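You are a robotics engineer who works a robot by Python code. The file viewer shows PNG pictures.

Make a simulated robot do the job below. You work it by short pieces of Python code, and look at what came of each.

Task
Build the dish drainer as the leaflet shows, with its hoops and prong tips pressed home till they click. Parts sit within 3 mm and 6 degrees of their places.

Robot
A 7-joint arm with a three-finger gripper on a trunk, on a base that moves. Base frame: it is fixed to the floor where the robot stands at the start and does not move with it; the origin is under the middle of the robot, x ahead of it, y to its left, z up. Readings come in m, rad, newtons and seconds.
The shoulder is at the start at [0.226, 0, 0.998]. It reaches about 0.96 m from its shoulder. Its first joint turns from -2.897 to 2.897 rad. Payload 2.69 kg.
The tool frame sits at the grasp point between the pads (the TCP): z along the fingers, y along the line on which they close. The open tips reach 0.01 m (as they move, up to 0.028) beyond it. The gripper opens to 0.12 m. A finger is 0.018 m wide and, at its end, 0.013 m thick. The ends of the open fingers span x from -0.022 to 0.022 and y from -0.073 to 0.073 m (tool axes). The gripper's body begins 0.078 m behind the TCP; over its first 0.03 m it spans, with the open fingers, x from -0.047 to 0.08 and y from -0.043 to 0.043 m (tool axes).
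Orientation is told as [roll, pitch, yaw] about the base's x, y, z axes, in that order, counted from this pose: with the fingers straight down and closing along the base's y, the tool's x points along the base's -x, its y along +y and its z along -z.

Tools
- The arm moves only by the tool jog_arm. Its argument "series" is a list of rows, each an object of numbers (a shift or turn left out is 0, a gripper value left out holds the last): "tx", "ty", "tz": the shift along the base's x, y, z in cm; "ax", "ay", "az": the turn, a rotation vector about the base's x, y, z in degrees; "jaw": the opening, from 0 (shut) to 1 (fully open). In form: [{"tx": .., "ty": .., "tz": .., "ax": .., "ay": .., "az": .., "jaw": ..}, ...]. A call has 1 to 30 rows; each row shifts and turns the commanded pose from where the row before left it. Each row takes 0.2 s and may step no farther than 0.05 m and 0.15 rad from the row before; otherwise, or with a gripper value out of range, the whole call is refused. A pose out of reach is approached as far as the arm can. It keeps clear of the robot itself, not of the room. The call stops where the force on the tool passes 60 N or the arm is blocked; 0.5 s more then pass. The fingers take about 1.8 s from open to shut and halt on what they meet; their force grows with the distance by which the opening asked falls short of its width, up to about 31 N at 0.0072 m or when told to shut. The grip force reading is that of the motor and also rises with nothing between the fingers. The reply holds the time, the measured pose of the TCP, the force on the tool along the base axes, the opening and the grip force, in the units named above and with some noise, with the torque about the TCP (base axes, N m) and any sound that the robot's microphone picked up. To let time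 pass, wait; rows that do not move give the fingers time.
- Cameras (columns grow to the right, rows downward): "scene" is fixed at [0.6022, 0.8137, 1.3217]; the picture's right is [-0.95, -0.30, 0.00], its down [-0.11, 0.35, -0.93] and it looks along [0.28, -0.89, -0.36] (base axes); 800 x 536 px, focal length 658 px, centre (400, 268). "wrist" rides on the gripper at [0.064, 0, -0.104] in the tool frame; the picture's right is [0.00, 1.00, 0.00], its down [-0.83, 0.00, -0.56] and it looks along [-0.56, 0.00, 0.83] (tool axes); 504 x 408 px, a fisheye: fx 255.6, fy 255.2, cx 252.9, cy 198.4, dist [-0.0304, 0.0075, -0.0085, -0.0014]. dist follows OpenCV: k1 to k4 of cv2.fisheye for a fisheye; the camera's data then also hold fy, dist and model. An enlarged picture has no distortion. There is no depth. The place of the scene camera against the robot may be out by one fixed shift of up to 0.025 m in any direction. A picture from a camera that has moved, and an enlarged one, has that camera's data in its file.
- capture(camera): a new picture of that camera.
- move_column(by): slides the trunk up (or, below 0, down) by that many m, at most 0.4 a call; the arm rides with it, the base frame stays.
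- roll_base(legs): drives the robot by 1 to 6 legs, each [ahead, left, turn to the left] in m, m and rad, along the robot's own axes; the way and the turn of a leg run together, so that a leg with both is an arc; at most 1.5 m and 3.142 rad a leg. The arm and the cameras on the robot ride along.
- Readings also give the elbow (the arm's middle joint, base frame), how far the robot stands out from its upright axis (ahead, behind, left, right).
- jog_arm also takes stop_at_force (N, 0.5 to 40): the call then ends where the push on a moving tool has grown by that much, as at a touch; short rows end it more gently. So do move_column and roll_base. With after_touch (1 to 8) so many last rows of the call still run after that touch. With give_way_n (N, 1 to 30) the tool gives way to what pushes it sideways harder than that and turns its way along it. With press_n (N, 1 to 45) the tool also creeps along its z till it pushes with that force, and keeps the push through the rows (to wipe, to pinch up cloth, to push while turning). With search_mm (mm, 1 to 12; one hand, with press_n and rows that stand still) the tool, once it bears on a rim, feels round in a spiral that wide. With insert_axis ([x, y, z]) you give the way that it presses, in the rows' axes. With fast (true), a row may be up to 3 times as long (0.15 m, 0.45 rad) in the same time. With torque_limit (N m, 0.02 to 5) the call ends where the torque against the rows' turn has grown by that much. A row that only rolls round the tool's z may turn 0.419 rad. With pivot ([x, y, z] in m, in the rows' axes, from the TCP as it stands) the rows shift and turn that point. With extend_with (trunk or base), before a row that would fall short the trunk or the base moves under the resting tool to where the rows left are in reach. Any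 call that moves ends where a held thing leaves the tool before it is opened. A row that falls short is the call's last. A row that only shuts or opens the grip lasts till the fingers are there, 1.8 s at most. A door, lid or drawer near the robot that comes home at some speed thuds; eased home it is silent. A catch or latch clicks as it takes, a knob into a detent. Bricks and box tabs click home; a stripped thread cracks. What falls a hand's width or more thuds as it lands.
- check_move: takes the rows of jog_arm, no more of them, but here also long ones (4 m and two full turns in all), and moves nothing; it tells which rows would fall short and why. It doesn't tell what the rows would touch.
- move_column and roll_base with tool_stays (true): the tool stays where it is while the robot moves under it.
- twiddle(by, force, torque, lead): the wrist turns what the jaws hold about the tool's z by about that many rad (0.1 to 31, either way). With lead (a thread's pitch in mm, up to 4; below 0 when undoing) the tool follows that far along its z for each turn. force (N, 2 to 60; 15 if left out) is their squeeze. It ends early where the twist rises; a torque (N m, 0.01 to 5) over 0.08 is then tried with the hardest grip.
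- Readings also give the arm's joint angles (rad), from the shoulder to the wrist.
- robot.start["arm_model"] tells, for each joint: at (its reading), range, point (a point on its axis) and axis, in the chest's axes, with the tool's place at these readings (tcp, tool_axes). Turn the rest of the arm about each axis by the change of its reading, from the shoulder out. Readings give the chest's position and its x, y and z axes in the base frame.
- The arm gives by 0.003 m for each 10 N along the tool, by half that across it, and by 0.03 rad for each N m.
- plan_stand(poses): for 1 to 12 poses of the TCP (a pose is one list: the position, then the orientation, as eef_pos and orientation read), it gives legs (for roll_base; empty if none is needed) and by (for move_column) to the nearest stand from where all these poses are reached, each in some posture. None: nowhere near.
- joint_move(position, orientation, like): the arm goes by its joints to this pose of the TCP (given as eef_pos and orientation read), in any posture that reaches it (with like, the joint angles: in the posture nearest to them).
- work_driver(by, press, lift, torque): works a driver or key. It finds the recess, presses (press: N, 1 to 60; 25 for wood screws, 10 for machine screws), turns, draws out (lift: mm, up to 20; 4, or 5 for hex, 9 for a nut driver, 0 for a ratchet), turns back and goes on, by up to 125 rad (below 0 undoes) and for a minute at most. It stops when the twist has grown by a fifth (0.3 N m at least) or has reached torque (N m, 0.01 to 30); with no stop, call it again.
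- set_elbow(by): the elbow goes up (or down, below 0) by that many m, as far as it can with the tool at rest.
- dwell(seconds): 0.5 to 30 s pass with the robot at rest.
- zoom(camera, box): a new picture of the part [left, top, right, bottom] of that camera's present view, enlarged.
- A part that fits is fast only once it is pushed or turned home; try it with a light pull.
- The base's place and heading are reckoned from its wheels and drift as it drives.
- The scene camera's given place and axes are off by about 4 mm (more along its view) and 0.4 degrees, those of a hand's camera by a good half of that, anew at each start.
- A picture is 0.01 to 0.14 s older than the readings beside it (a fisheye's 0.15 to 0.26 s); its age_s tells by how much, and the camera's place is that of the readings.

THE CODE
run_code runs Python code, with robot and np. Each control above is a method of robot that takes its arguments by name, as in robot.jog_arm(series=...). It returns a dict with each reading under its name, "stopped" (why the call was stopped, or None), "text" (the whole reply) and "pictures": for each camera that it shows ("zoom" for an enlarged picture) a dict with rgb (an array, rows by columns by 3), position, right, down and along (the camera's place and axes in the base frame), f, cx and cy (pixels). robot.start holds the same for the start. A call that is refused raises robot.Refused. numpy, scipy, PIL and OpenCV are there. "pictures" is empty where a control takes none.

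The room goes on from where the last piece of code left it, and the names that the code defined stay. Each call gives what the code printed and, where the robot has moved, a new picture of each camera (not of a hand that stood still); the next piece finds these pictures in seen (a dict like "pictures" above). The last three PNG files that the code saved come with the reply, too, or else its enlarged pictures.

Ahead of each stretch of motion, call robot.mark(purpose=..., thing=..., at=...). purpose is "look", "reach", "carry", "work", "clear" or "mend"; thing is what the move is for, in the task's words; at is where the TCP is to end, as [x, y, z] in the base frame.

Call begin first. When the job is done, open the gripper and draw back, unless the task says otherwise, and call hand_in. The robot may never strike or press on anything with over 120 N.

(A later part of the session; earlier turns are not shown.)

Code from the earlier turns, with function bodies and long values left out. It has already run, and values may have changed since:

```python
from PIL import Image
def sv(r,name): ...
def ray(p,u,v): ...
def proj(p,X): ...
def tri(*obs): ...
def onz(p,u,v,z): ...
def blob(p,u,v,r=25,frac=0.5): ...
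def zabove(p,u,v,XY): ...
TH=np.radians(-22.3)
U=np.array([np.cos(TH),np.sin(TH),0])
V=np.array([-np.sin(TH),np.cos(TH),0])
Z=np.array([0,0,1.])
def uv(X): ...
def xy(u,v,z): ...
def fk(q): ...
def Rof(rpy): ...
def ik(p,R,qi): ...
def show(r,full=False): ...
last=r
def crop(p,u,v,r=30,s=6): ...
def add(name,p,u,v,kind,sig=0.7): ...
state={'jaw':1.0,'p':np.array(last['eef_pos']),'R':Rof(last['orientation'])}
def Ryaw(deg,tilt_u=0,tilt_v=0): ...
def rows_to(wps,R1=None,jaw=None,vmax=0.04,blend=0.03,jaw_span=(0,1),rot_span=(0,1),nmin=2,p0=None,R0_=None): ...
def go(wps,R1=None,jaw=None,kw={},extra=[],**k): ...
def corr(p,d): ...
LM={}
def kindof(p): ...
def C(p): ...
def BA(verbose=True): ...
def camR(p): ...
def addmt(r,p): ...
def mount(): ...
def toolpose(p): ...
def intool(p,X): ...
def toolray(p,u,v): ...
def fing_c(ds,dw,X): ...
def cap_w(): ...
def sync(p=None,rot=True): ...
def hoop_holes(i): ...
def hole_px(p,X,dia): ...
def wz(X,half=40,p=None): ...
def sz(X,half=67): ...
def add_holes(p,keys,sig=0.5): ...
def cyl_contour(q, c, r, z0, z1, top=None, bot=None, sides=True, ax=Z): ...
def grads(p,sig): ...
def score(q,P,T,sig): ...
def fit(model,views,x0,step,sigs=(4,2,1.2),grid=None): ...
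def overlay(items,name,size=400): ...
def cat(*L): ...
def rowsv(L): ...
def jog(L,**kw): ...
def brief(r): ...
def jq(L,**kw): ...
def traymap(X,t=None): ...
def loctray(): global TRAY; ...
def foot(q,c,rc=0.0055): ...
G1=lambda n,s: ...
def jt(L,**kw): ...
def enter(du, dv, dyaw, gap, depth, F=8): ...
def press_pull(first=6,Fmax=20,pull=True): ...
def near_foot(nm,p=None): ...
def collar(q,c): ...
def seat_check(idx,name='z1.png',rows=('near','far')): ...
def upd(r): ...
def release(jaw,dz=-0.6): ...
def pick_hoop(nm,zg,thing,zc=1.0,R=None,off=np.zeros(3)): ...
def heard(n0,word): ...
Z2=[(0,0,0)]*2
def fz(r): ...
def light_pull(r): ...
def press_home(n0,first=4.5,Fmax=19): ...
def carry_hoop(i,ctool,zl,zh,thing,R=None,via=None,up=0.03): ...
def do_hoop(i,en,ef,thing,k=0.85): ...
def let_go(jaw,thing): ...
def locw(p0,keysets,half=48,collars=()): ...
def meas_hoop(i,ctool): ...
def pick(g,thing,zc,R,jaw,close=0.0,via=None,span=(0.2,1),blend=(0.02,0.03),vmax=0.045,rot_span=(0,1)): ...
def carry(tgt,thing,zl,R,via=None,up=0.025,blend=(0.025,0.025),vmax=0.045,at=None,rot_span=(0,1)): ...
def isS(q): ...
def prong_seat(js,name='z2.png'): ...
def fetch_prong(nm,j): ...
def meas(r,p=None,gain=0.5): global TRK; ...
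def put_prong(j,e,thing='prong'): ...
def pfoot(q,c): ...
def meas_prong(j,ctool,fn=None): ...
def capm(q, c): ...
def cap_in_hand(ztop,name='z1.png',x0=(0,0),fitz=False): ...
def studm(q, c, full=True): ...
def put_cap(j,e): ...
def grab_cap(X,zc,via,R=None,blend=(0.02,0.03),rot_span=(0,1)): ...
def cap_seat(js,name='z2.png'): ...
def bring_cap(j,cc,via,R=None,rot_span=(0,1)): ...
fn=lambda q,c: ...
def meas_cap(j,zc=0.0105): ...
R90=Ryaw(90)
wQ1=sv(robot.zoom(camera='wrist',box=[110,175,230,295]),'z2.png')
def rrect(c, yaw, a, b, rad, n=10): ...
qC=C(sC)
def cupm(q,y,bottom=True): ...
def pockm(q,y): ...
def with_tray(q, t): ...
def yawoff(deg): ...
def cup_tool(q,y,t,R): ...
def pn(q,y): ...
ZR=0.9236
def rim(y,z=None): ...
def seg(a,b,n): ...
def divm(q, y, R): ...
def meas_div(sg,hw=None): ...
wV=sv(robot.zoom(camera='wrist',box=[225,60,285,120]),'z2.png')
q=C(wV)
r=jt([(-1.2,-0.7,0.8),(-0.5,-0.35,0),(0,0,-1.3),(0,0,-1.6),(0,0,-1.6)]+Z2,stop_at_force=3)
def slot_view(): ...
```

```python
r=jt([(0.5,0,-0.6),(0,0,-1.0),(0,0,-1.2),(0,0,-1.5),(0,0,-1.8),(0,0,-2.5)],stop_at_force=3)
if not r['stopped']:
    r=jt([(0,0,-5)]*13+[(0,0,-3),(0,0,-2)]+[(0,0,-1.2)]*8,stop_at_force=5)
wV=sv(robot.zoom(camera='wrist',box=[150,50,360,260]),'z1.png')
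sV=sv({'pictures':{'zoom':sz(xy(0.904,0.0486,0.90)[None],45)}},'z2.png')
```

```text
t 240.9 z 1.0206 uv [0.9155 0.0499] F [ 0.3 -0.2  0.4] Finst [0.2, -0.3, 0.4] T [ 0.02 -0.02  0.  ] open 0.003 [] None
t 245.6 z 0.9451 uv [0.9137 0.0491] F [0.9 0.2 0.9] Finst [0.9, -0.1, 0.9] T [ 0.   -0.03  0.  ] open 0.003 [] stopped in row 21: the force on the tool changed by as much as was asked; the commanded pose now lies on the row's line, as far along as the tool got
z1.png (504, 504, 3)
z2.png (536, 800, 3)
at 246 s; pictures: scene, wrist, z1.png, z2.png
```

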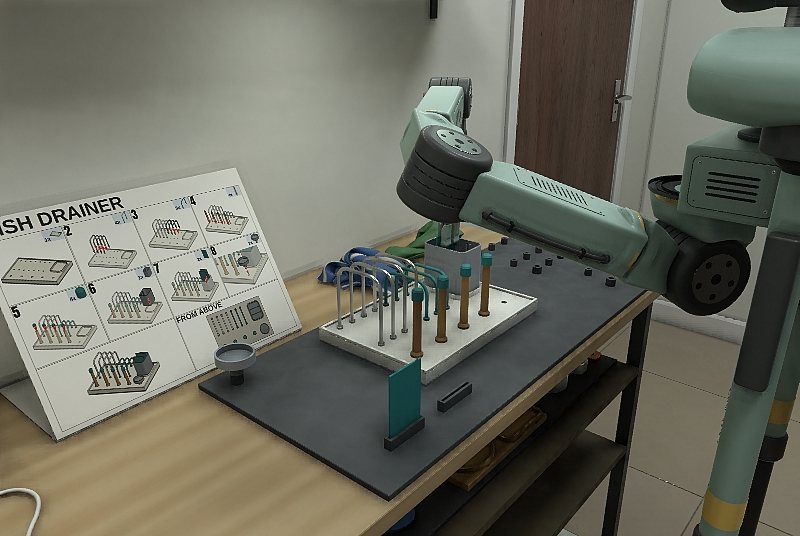

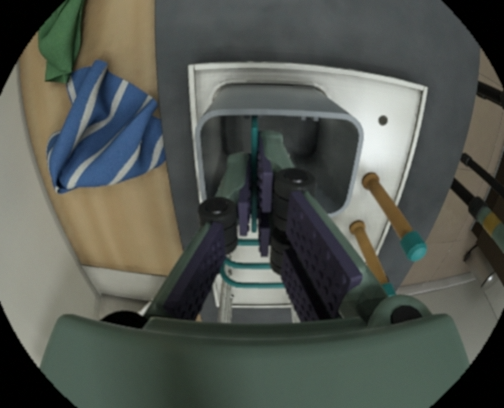

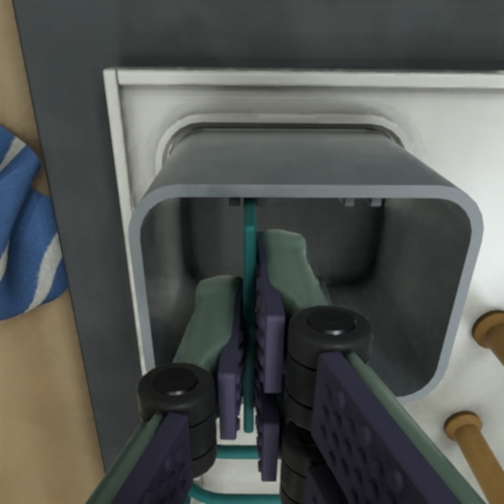

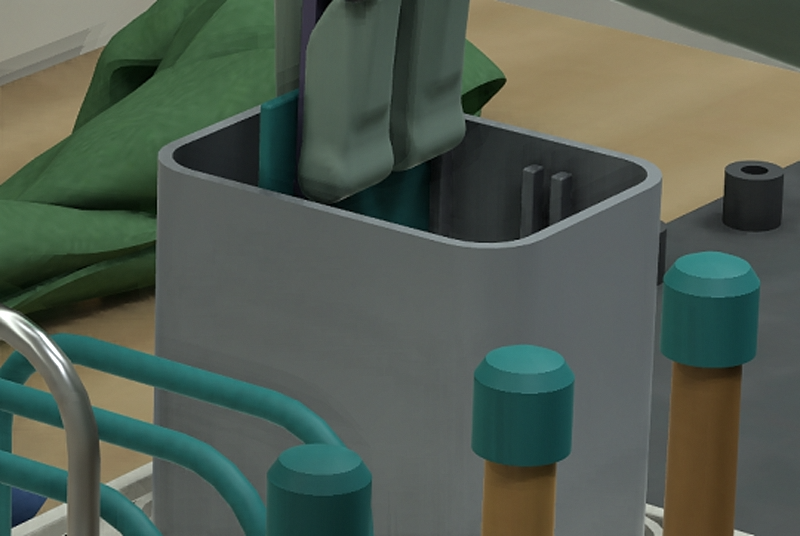

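```python
P_D1=state['p'].copy();R_D1=state['R'].copy();print(uv(P_D1))
robot.mark(purpose='clear',thing='divider',at=list(state['p']+0.05*Z))
r=jt([(0,0,0,None,0.1)])
g=xy(0.697,0.4372,0.919)-xy(0.0024,-0.0008,0)
r=pick(g,'divider',(1.0,0.99),R90,0.2,close=0.0,span=(0.16,1),blend=(0.015,0.025),vmax=0.042)
w=sv(robot.zoom(camera='wrist',box=[195,60,315,200]),'z1.png')
sK=sv({'pictures':{'zoom':sz(xy(0.904,0.0486,0.885)[None],60)}},'z3.png')
```

```text
[0.9158 0.0497 0.9451]
t 246.2 z 0.945 uv [0.9137 0.0492] F [-0.  -0.   0.8] Finst [-0.6, -0.1, -0.5] T [ 0.02  0.03 -0.03] open 0.0122 [] None
t 250.7 pos [0.8094, 0.1422, 0.9192] rpy [-0.005, 0.004, 1.183] F [1.5, 0.5, -0.3] T [0.0, 0.01, -0.04] open 0.0029 grip 28.6 stopped None
   mean force: [0.02, -0.01, -0.18] | joint angles: [-2.07, 1.787, 1.272, 2.07, 1.234, 1.717, 1.517] | joints allow a turn about the tool's z of: [1.571, -0.698]
   uv [0.6949 0.4387 0.9192] cmd [0.6946 0.438  0.919 ] yaw 90.08
   meas-cmd mm [-0.4  0.5  0.3] deg [-0.1  -0.22  0.11]
z1.png (504, 504, 3)
z3.png (536, 800, 3)
at 251 s; pictures: scene, wrist, z1.png, z3.png
```

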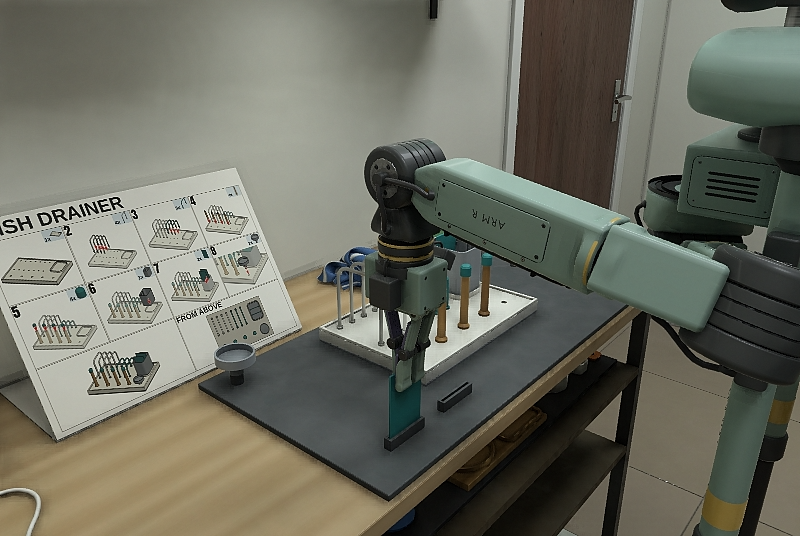

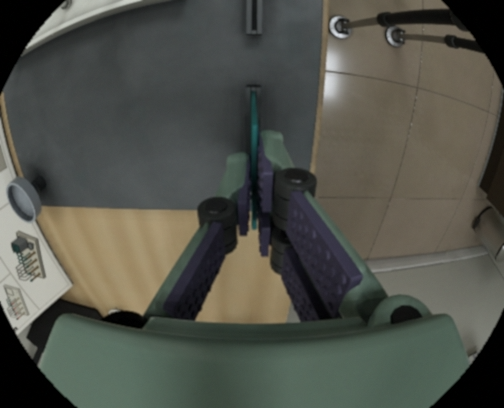

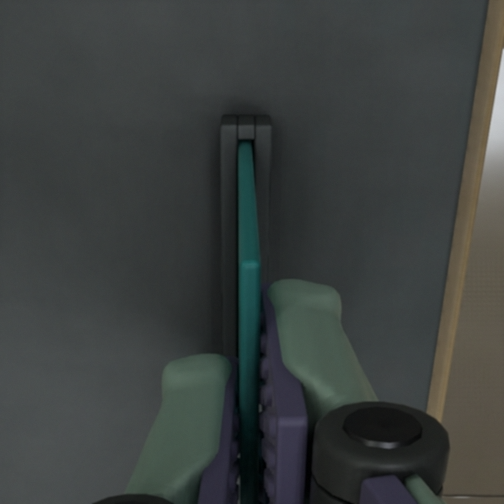

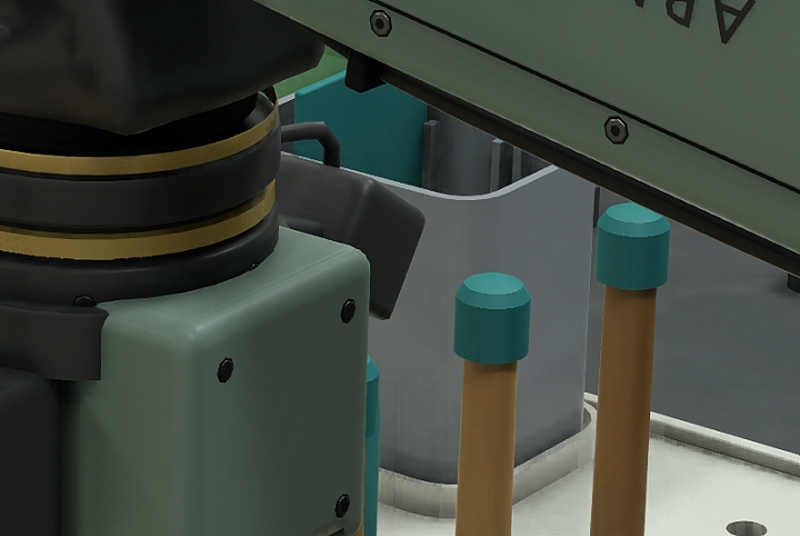

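```python
wDish=robot.zoom(camera='wrist',box=[0,160,70,235])['pictures']['zoom']
o,d=toolray(w,246,141);x2=(o+d*(0.0915-o[2])/d[2]);print(x2)
tgt=P_D1-0.030*U+(x2[0]-0.0288)*V;tgt[2]=1.0345
p0=state['p'];wps=[np.r_[p0[:2],0.98],xy(0.73,0.28,1.066),np.r_[tgt[:2],1.062],tgt]
rows=rows_to(wps,R_D1,blend=[0.035,0.06,0.02],vmax=0.042);ck=robot.check_move(series=rows)['text'];print(ck)
if 'every row' in ck:
    robot.mark(purpose='carry',thing='divider',at=list(tgt-0.089*Z))
    r=go(wps,R_D1,blend=[0.035,0.06,0.02],vmax=0.042,extra=[{},{}]);meas(r,gain=0.0)
    e,dy,hw=meas_div(-1,0.0301)
    w=slot_view()
```

```text
[ 0.0308 -0.0007  0.0915]
every row is in reach
t 254.2 pos [0.8404, -0.288, 1.0323] rpy [0.001, 0.001, 1.195] F [0.2, 0.2, 0.6] T [0.02, 0.01, 0.0] open 0.0029 grip 27.4 stopped None
   mean force: [0.06, 0.11, -0.44] | joint angles: [-0.942, 2.039, 1.182, 1.848, 1.002, 1.773, 0.504] | joints allow a turn about the tool's z of: [2.618, -3.491]
   uv [0.8868 0.0524 1.0323] cmd [0.8858 0.0516 1.0345] yaw 90.77
   meas-cmd mm [ 1.2 -0.5 -2.4] deg [-0.03  0.06  0.16]
cup scene [0.9034 0.0491 0.0111] [np.float64(0.741)] wrist [0.9014 0.0499 0.0105 0.9228] [np.float64(0.827)]
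div [0.8895 0.0492 0.9254 0.0176 0.0301] [np.float64(0.556), np.float64(0.888)] err [1.1  0.23 1.79] yaw err 0.37 len below TCP 0.1065
at 254 s; pictures: scene, wrist, z1.png, z2.png
```

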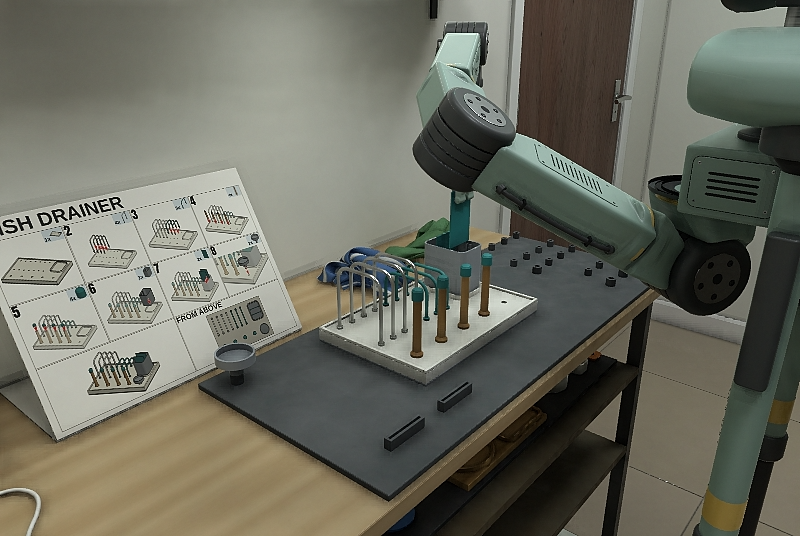

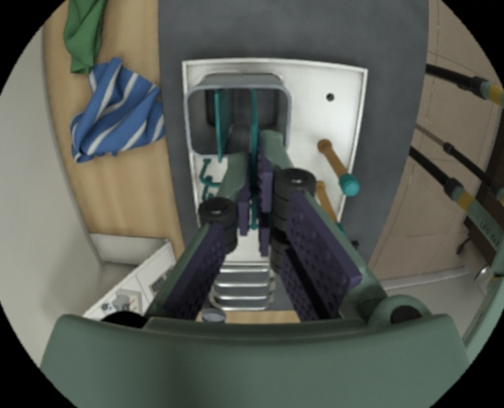

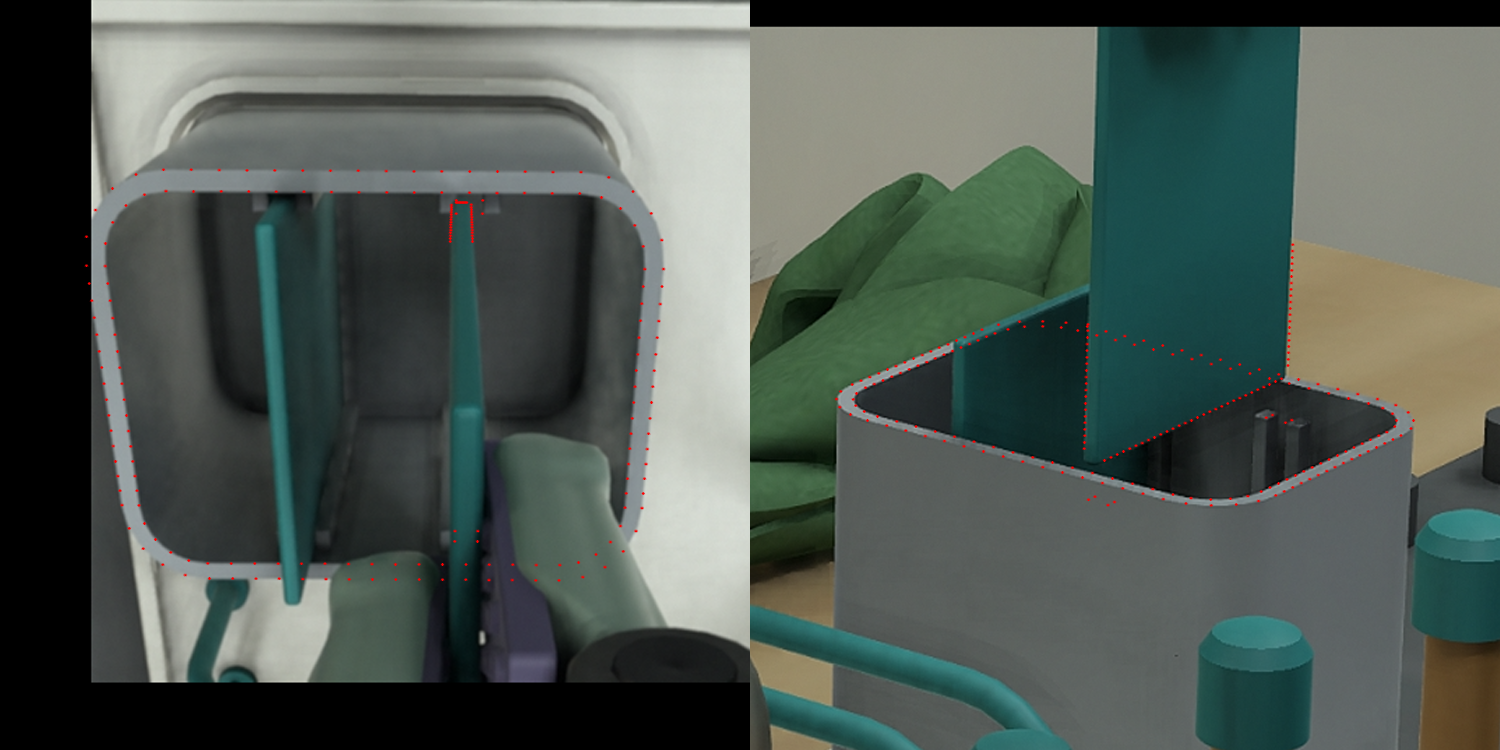

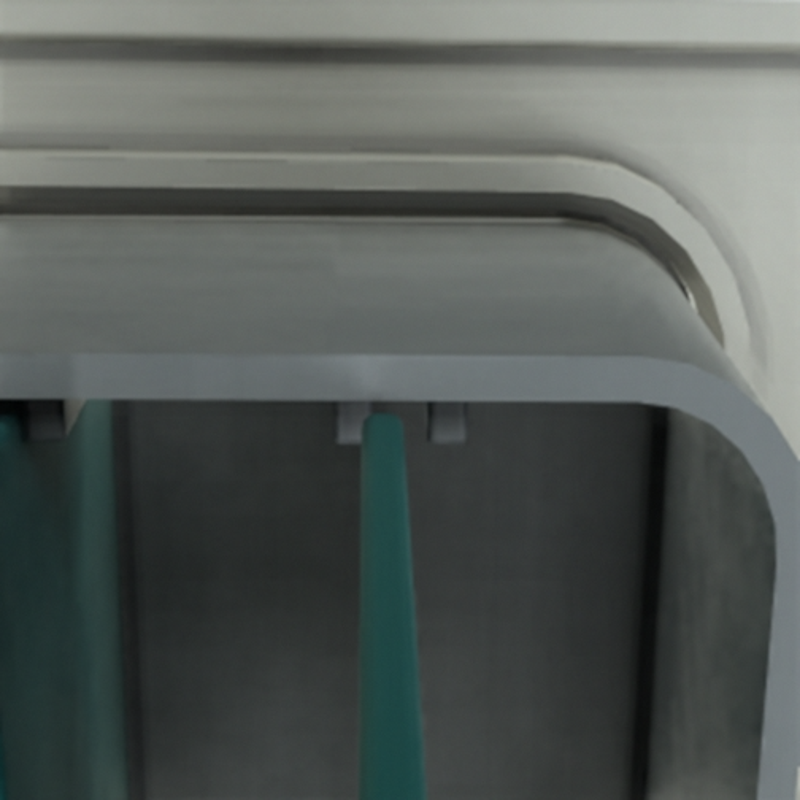

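```python
robot.mark(purpose='work',thing='divider',at=list(state['p']-0.089*Z))
r=jt([(-0.5,-0.15,-1.2,(0,0,-0.1)),(0,0,-1.6),(0,0,-1.8),(0,0,-1.8)]+Z2,stop_at_force=3)
w=slot_view()
```

```text
t 255.6 z 1.0283 uv [0.8875 0.0513] F [ 0.1 -0.  -0.1] Finst [-0.2, 0.3, -0.6] T [-0.04  0.02 -0.02] open 0.0029 [] None
at 256 s; pictures: scene, wrist, z2.png
```

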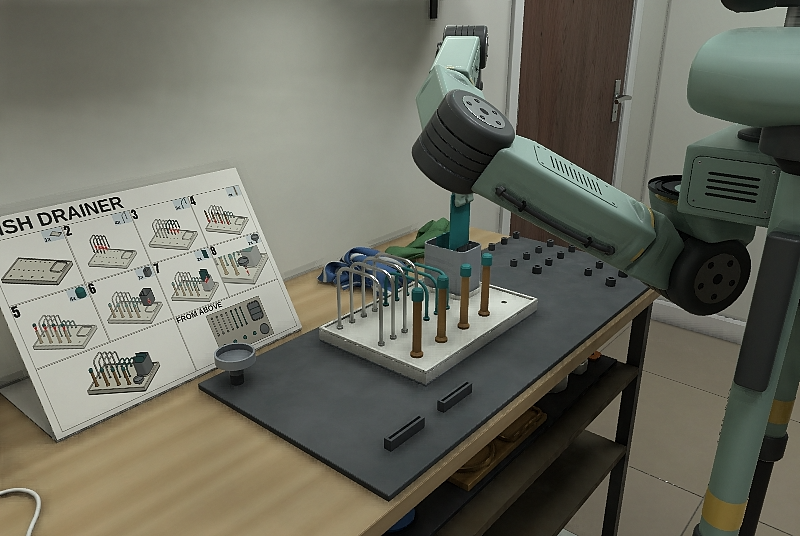

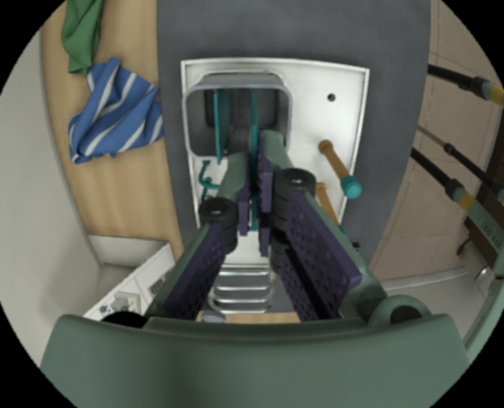

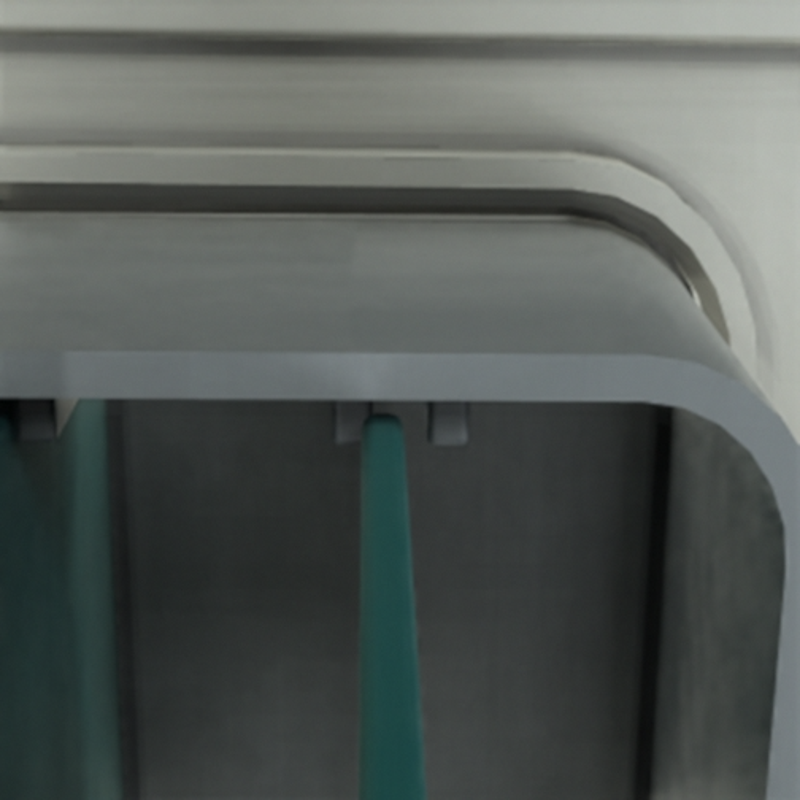

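```python
r=jt([(-1.0,0,-0.8),(0,0,-0.8)]+Z2,stop_at_force=3)
w=slot_view()
```

```text
t 256.6 z 1.0248 uv [0.8852 0.0511] F [-0.1 -0.5 -0.3] Finst [0.4, -1.1, 0.4] T [-0.04  0.    0.01] open 0.0029 [] None
at 257 s; pictures: scene, wrist, z2.png
```

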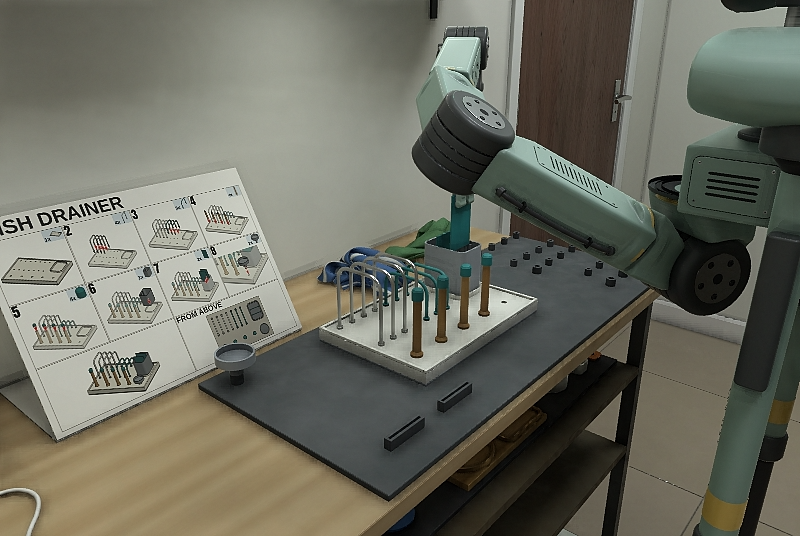

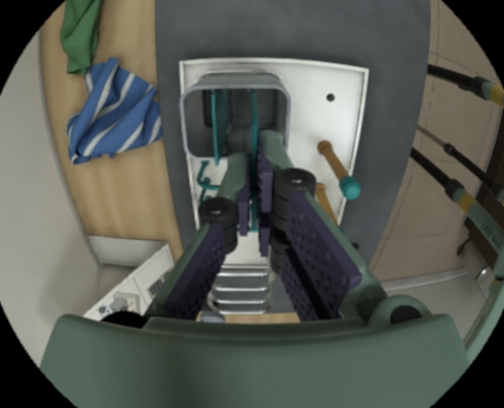

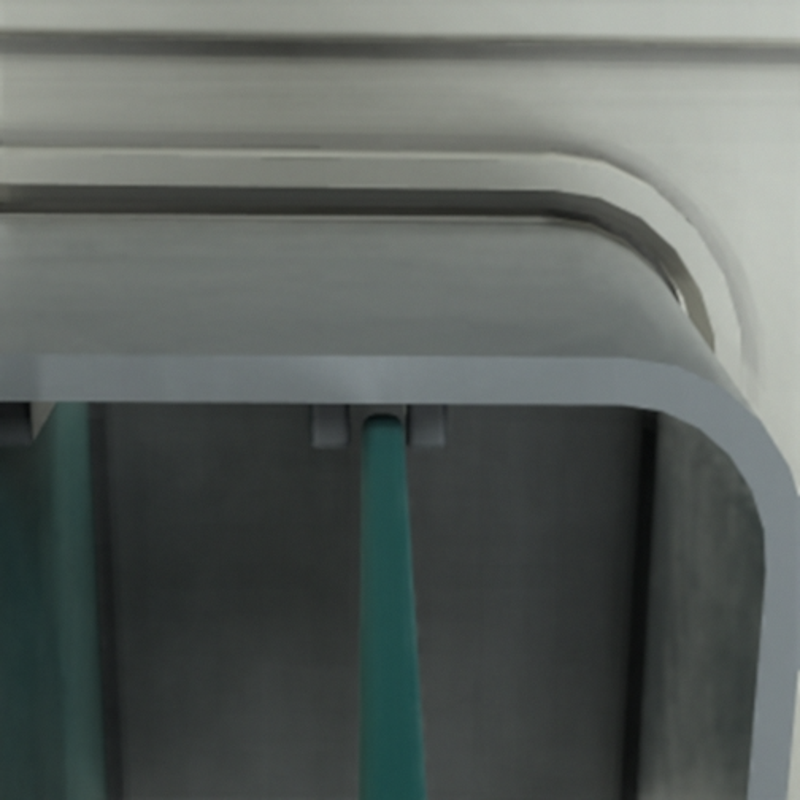

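```python
r=jt([(0.2,0,-1.2),(0,0,-1.3),(0,0,-1.6),(0,0,-2.0),(0,0,-3)],stop_at_force=3)
if not r['stopped']:
    r=jt([(0,0,-5)]*13+[(0,0,-3),(0,0,-2)]+[(0,0,-1.2)]*6,stop_at_force=5)
wV=sv(robot.zoom(camera='wrist',box=[150,50,360,260]),'z1.png')
def shift(q,d): q=dict(q);q['position']=q['position']+d;return q
vq=[qC,shift(C(wQ1),xy(0.0025,-0.001,0)),shift(C(wDish),xy(0.0025,-0.0015,0))]
def dishm(q,y):
    c=xy(*y[:3]);return cat(cyl_contour(q,c,y[3],-y[4],0,top=[(-180,180)],bot=[(-80,80)]),cyl_contour(q,c,y[3]-y[5],0,0,top=[(-180,180)],sides=False))
y,sc=fit(dishm,vq,[0.974,0.489,0.862,0.026,0.015,0.003],[.001]*4+[.001,.0005],sigs=(6,4,3,2,1.2));print(y,sc);DISH=y
overlay([(q,dishm(q,y)[0]) for q in vq],'z2.png',450)
c=xy(*y[:3])
for nm,px in[('stem low',(196,287)),('stand low',(199,333))]: print(nm,uv(zabove(qC,*px,c)))
print('stem dia',75*((c-qC['position'])@qC['along'])/qC['f'])
```

```text
t 257.8 z 1.0254 uv [0.8846 0.0502] F [ 1.  -0.8 -0.4] Finst [0.6, -1.1, -0.4] T [ 0.01 -0.04 -0.04] open 0.0029 [] stopped in row 3: the force on the tool changed by as much as was asked; the commanded pose now lies on the row's line, as far along as the tool got
z1.png (504, 504, 3)
[0.9709 0.4913 0.8602 0.0283 0.0136 0.0006] [np.float64(0.685), np.float64(0.628), np.float64(0.554)]
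stem low [0.9708 0.4911 0.8259]
stand low [0.971  0.4915 0.8114]
stem dia 0.020250600775941086
at 258 s; pictures: scene, wrist, z1.png, z2.png
```

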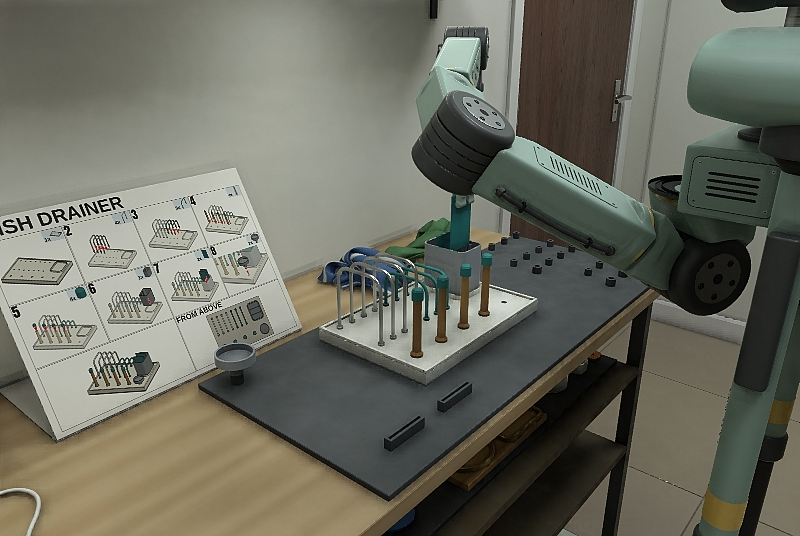

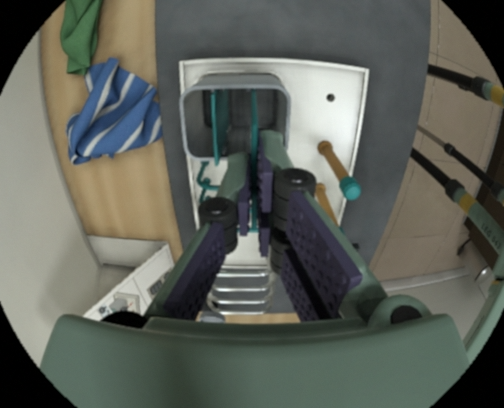

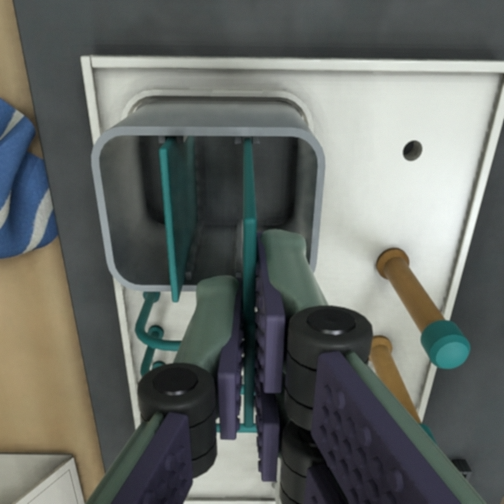

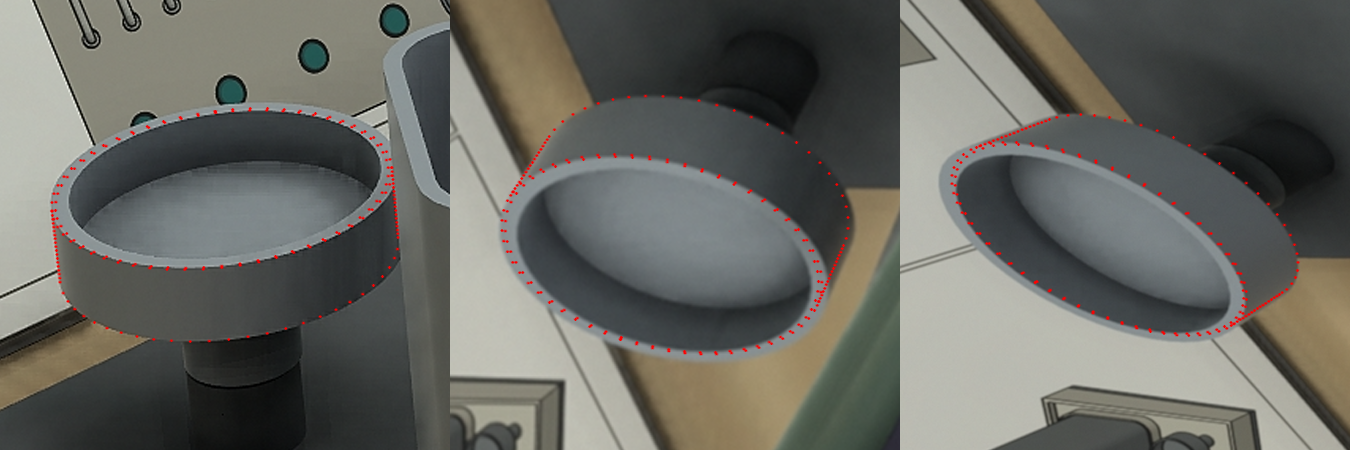

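```python
w=slot_view()
w2=robot.zoom(camera='wrist',box=[225,115,285,175])['pictures']['zoom'];Image.fromarray(np.clip(w2['rgb']*1.6,0,255).astype(np.uint8)).resize((800,800),Image.BICUBIC).save('z3.png')
qs=C(sz(xy(0.889,0.0486,0.935)[None],40));p=cap_w();t,R=toolpose(p)
cs,s1=fit(lambda q,y:rim(y),[qs],[0.9034,0.0491,0.01],[.001,.001,.01],sigs=(2,1.2));print(cs,s1)
ca,sa=np.cos(cs[2]),np.sin(cs[2]);P=[]
for nm,dv,du in(('far(+v) end',0.0301,0.0015),('near(-v) end',-0.0301,-0.0015)):
    def edge(q,y):
        a=-0.015+du+y[0];X=xy(cs[0]+a*ca-dv*sa,cs[1]+a*sa+dv*ca,ZR+0.004);return seg(X,X+0.025*Z,25)
    sc=[(score(qs,*edge(qs,[d]),1.2),d) for d in np.arange(-0.0025,0.0026,0.0001)];b=max(sc);print(nm,'u offset mm',round(b[1]*1000,2),round(b[0],2));P.append(edge(qs,[0])[0])
overlay([(qs,np.vstack(P+[rim(cs)[0]]))],'z1.png',900)
print(np.degrees(last['orientation'][2]-TH))
```

```text
[0.9035 0.0491 0.0108] [np.float64(0.72)]
far(+v) end u offset mm -0.4 0.94
near(-v) end u offset mm 0.5 1.0
90.76845651813338
at 258 s; pictures: z2.png, z3.png, z1.png
```

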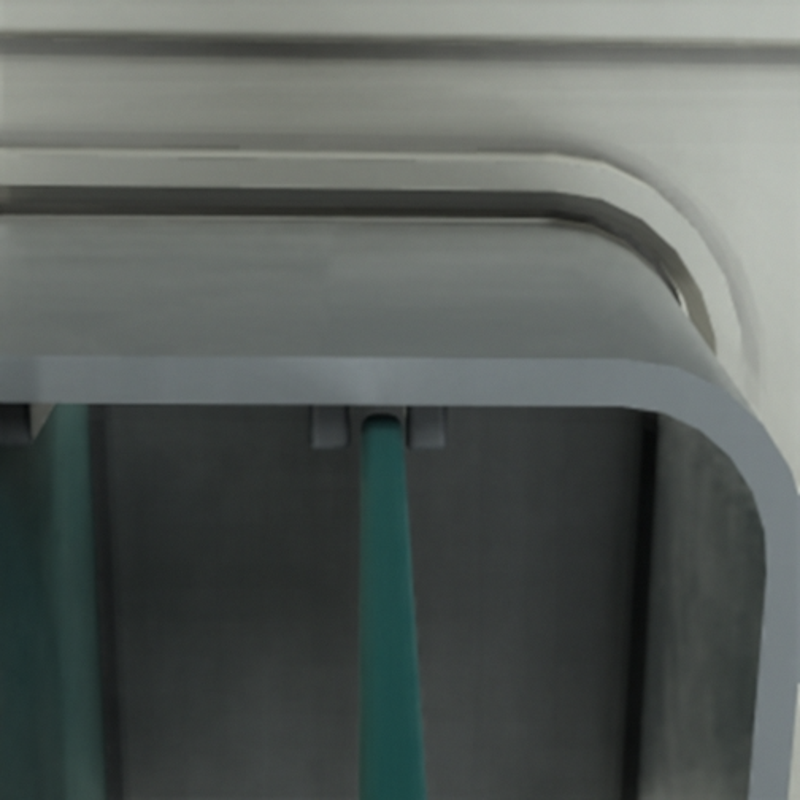

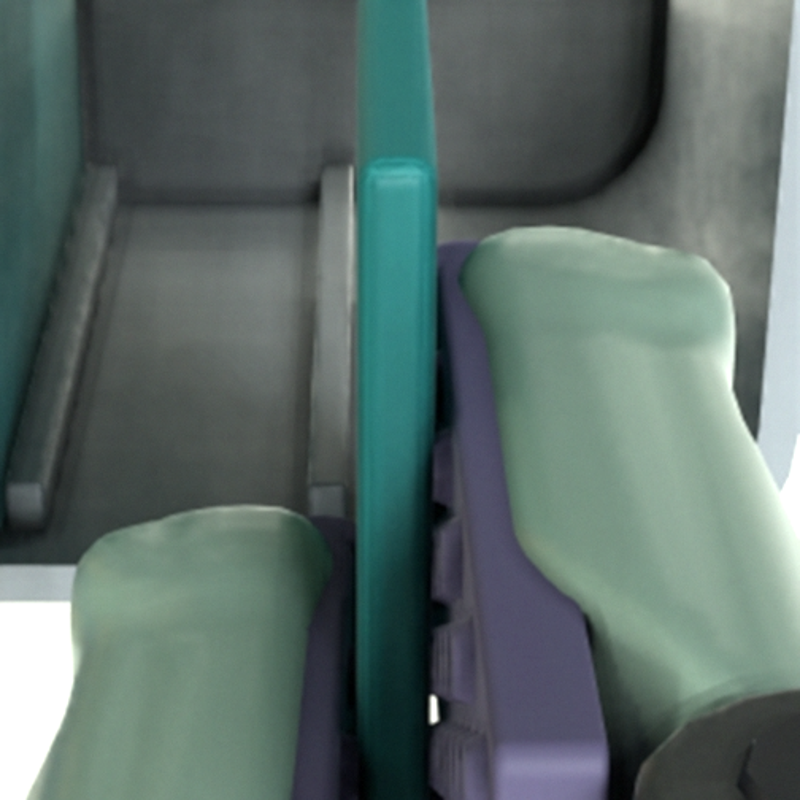

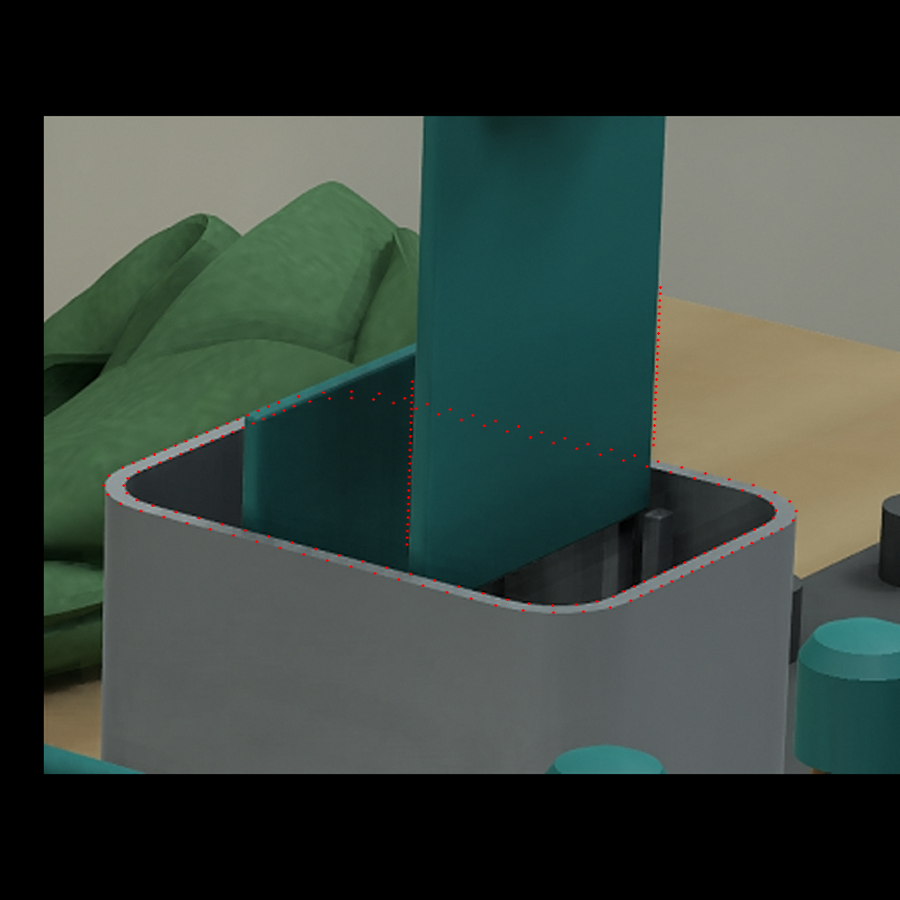

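```python
r=jt([(0.6,0.1,0.8,(0,0,-0.35)),(0.2,0,-0.3,(0,0,-0.15)),(0,0,-1.0),(0,0,-1.3),(0,0,-1.6),(0,0,-2.0),(0,0,-3)],stop_at_force=4)
if not r['stopped']:
    r=jt([(0,0,-5)]*13+[(0,0,-2.5),(0,0,-1.5)]+[(0,0,-1.2)]*6,stop_at_force=5)
wV=sv(robot.zoom(camera='wrist',box=[130,50,360,260]),'z1.png')
w=slot_view()
```

```text
t 259.5 z 1.0174 uv [0.8867 0.0503] F [-0.6  0.4  0. ] Finst [-0.4, 0.6, 0.0] T [-0.02 -0.01 -0.03] open 0.0029 [] None
t 264.0 z 0.9457 uv [0.8849 0.052 ] F [0.1 0.5 1.3] Finst [0.3, 0.4, 1.3] T [ 0.09  0.   -0.02] open 0.0029 [] stopped in row 20: the force on the tool changed by as much as was asked; the commanded pose now lies on the row's line, as far along as the tool got
z1.png (504, 504, 3)
at 264 s; pictures: scene, wrist, z1.png, z2.png
```

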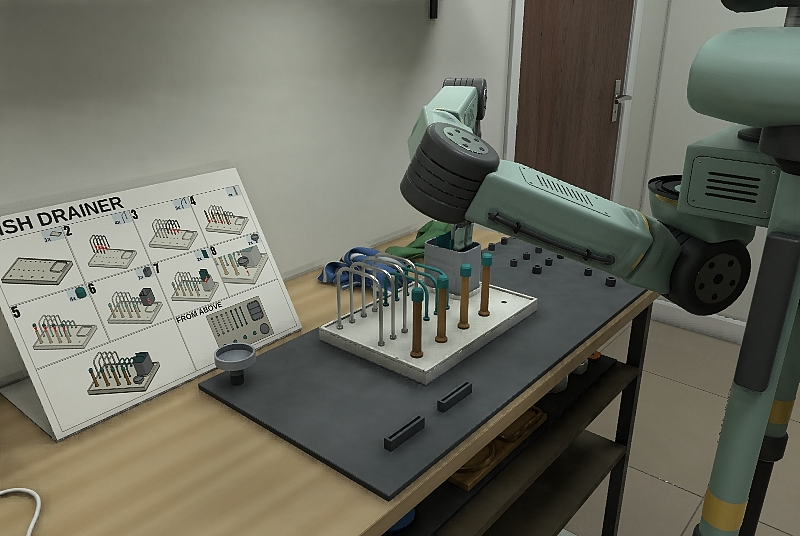

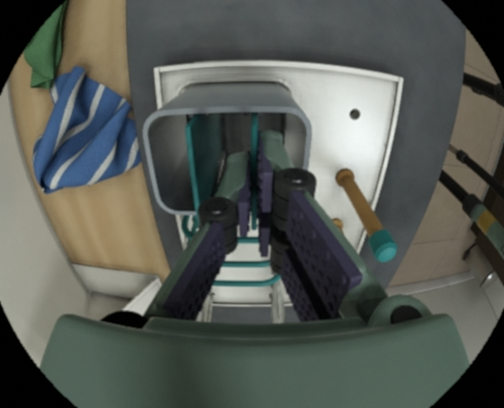

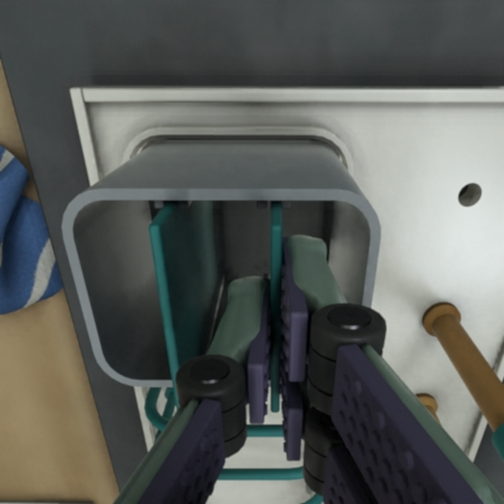

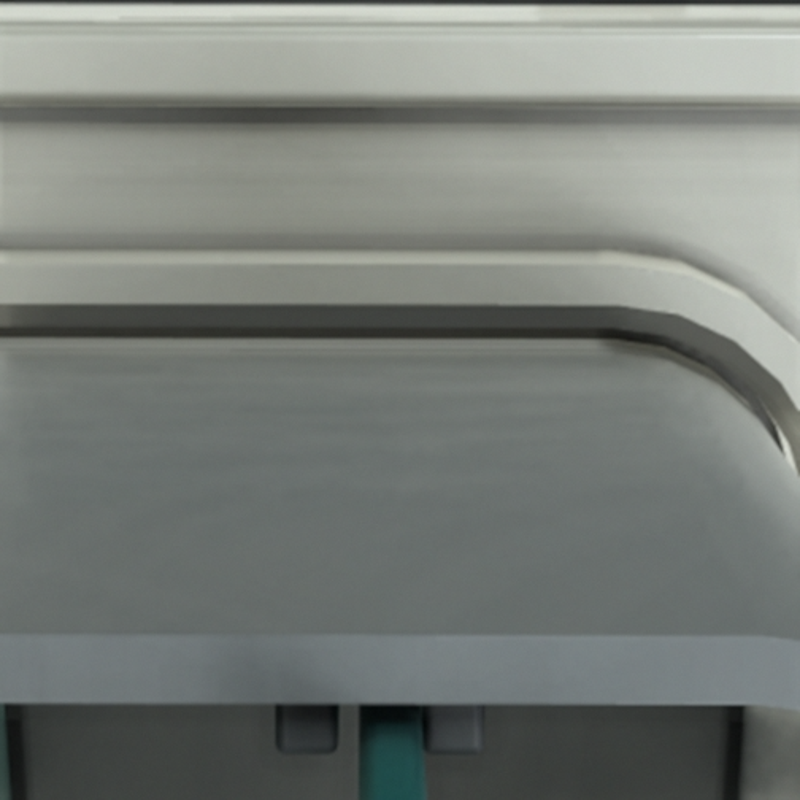

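```python
def dishm(q,y,r=0.029):
    c=xy(*y[:3]);return cat(cyl_contour(q,c,r,-0.014,0,top=[(-180,180)],bot=[(-80,80)]),cyl_contour(q,c,r-0.003,0,0,top=[(-180,180)],sides=False))
y,sc=fit(lambda q,y:dishm(q,y[:3],y[3]),vq,[0.971,0.4915,0.8605,0.029],[.001]*3+[.0005],sigs=(3,2,1.2));print(y,sc);DISH=y
robot.mark(purpose='clear',thing='divider',at=list(state['p']+0.05*Z))
r=jt([(0,0,0,None,0.09)])
g=xy(DISH[0],DISH[1],0.868)-xy(0.0022,-0.0008,0)
r=pick(g,'dish',(1.005,0.985),R90,0.63,close=None,span=(0.14,1),blend=(0.015,0.04),vmax=0.045)
def dish_in_hand(name='z1.png',zt=None):
    p=cap_w();t,R=toolpose(p);w=C(robot.zoom(camera='wrist',box=[175,95,335,255])['pictures']['zoom'])
    fn=lambda q,y:cat(*[cyl_contour(q,t+R@y,rr,0,0,top=[(-180,180)]*2,sides=False,ax=-R[:,2]) for rr in(DISH[3],DISH[3]-0.003)],cyl_contour(q,t+R@y,DISH[3],-0.014,0,bot=[(-50,50)]*2,sides=False,ax=-R[:,2]))
    y,sc=fit(fn,[w],[0,0,0.0075],[.001]*3,sigs=(3,2,1.2),grid=[(a*.0008,b*.0008,0) for a in range(-6,7) for b in range(-6,7)])
    overlay([(w,fn(w,y)[0])],name,600);print('dish in tool',y,sc);return y
yD=dish_in_hand()
sv({'pictures':{'zoom':sz(xy(0.971,0.4915,0.85)[None],70)}},'z2.png')
```

```text
[0.9703 0.4912 0.8615 0.0289] [np.float64(0.654), np.float64(0.701), np.float64(0.607)]
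t 264.5 z 0.9456 uv [0.8848 0.052 ] F [-0.1 -0.   0.4] Finst [0.5, 0.4, 0.3] T [-0.02  0.02  0.04] open 0.0109 [] None
t 268.2 pos [1.0825, 0.0884, 0.8684] rpy [-0.003, 0.003, 1.181] F [-0.2, 0.2, 0.1] T [0.01, 0.03, -0.03] open 0.0755 grip 0.0 stopped None
   mean force: [0.11, -0.18, -0.04] | joint angles: [-1.271, 1.707, 1.484, 1.197, 1.471, 1.7, 1.641] | joints allow a turn about the tool's z of: [1.222, -4.712]
   uv [0.968  0.4925 0.8684] cmd [0.9681 0.492  0.868 ] yaw 89.97
   meas-cmd mm [-0.   0.4 -0.2] deg [-0.16 -0.12 -0.07]
dish in tool [-0.001   0.0003  0.0055] [np.float64(0.785)]
z2.png (536, 800, 3)
at 268 s; pictures: scene, wrist, z1.png, z2.png
```

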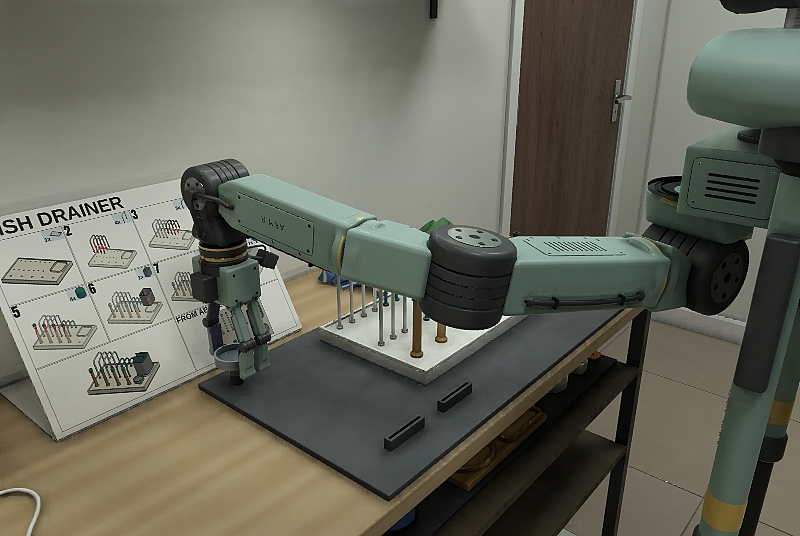

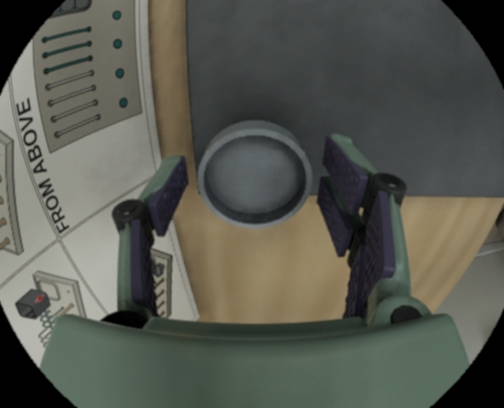

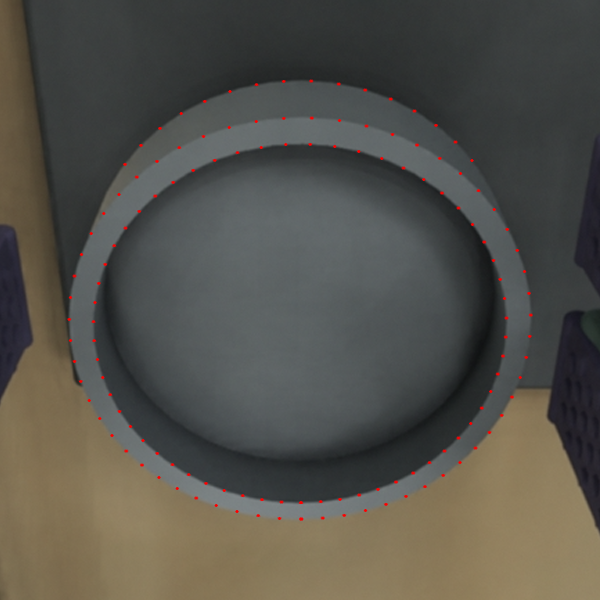

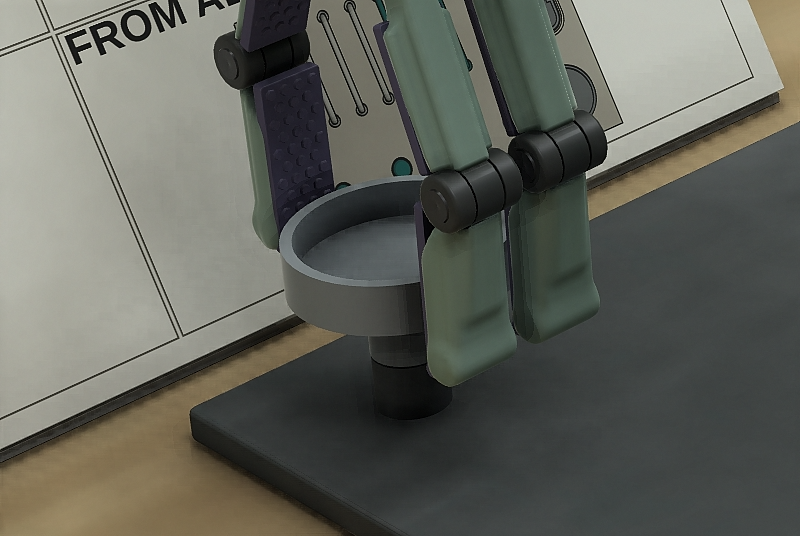

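```python
r=jt([(0,0,0,None,0.062/0.12),(0,0,0,None,0.058/0.12),(0,0,0,None,0.0525/0.12),(0,0,0)]);print(r['opening'],r['grasp_force'])
yD=dish_in_hand()
if 0.055<r['opening']<0.06 and np.abs(yD[:2]).max()<0.003:
    tgt=LM['big',4]-R90@np.r_[yD[:2],0]-xy(0.0024,-0.0012,0);tgt[2]=0.897
    p0=state['p'];wps=[np.r_[p0[:2],0.96],xy(0.90,0.38,1.035),np.r_[tgt[:2],1.03],tgt];bl=[0.05,0.05,0.035]
    ck=robot.check_move(series=rows_to(wps,R90,blend=bl,vmax=0.042))['text'];print(ck)
    if 'every row' in ck:
        robot.mark(purpose='carry',thing='dish',at=list(tgt-0.021*Z))
        r=go(wps,R90,blend=bl,vmax=0.042,extra=[{},{}]);meas(r,gain=0.0)
        yD=dish_in_hand()
        sS=sv({'pictures':{'zoom':sz(LM['big',4][None]+0.02*Z,50)}},'z2.png')
```

```text
t 269.8 z 0.8673 uv [0.968  0.4925] F [ 0.1  0.2 -0.1] Finst [0.0, 0.6, 0.9] T [-0.   -0.02 -0.04] open 0.0567 [] None
0.0567 14.4
dish in tool [-0.0011  0.0003  0.0054] [np.float64(0.771)]
every row is in reach
t 274.5 pos [0.7493, -0.2661, 0.8976] rpy [-0.003, 0.003, 1.181] F [-0.6, -0.2, -0.1] T [0.0, 0.0, -0.02] open 0.0567 grip 14.4 stopped None
   mean force: [0.22, -0.29, -0.73] | joint angles: [-1.049, 1.894, 1.279, 2.334, 1.14, 1.545, 0.251] | joints allow a turn about the tool's z of: [2.793, -3.316]
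   uv [0.7942 0.0381 0.8976] cmd [0.7937 0.0381 0.897 ] yaw 89.97
   meas-cmd mm [ 0.3 -0.8  0.4] deg [-0.18 -0.08 -0.07]
dish in tool [-0.0011  0.0003  0.0054] [np.float64(0.775)]
z2.png (536, 800, 3)
at 275 s; pictures: scene, wrist, z1.png, z2.png
```

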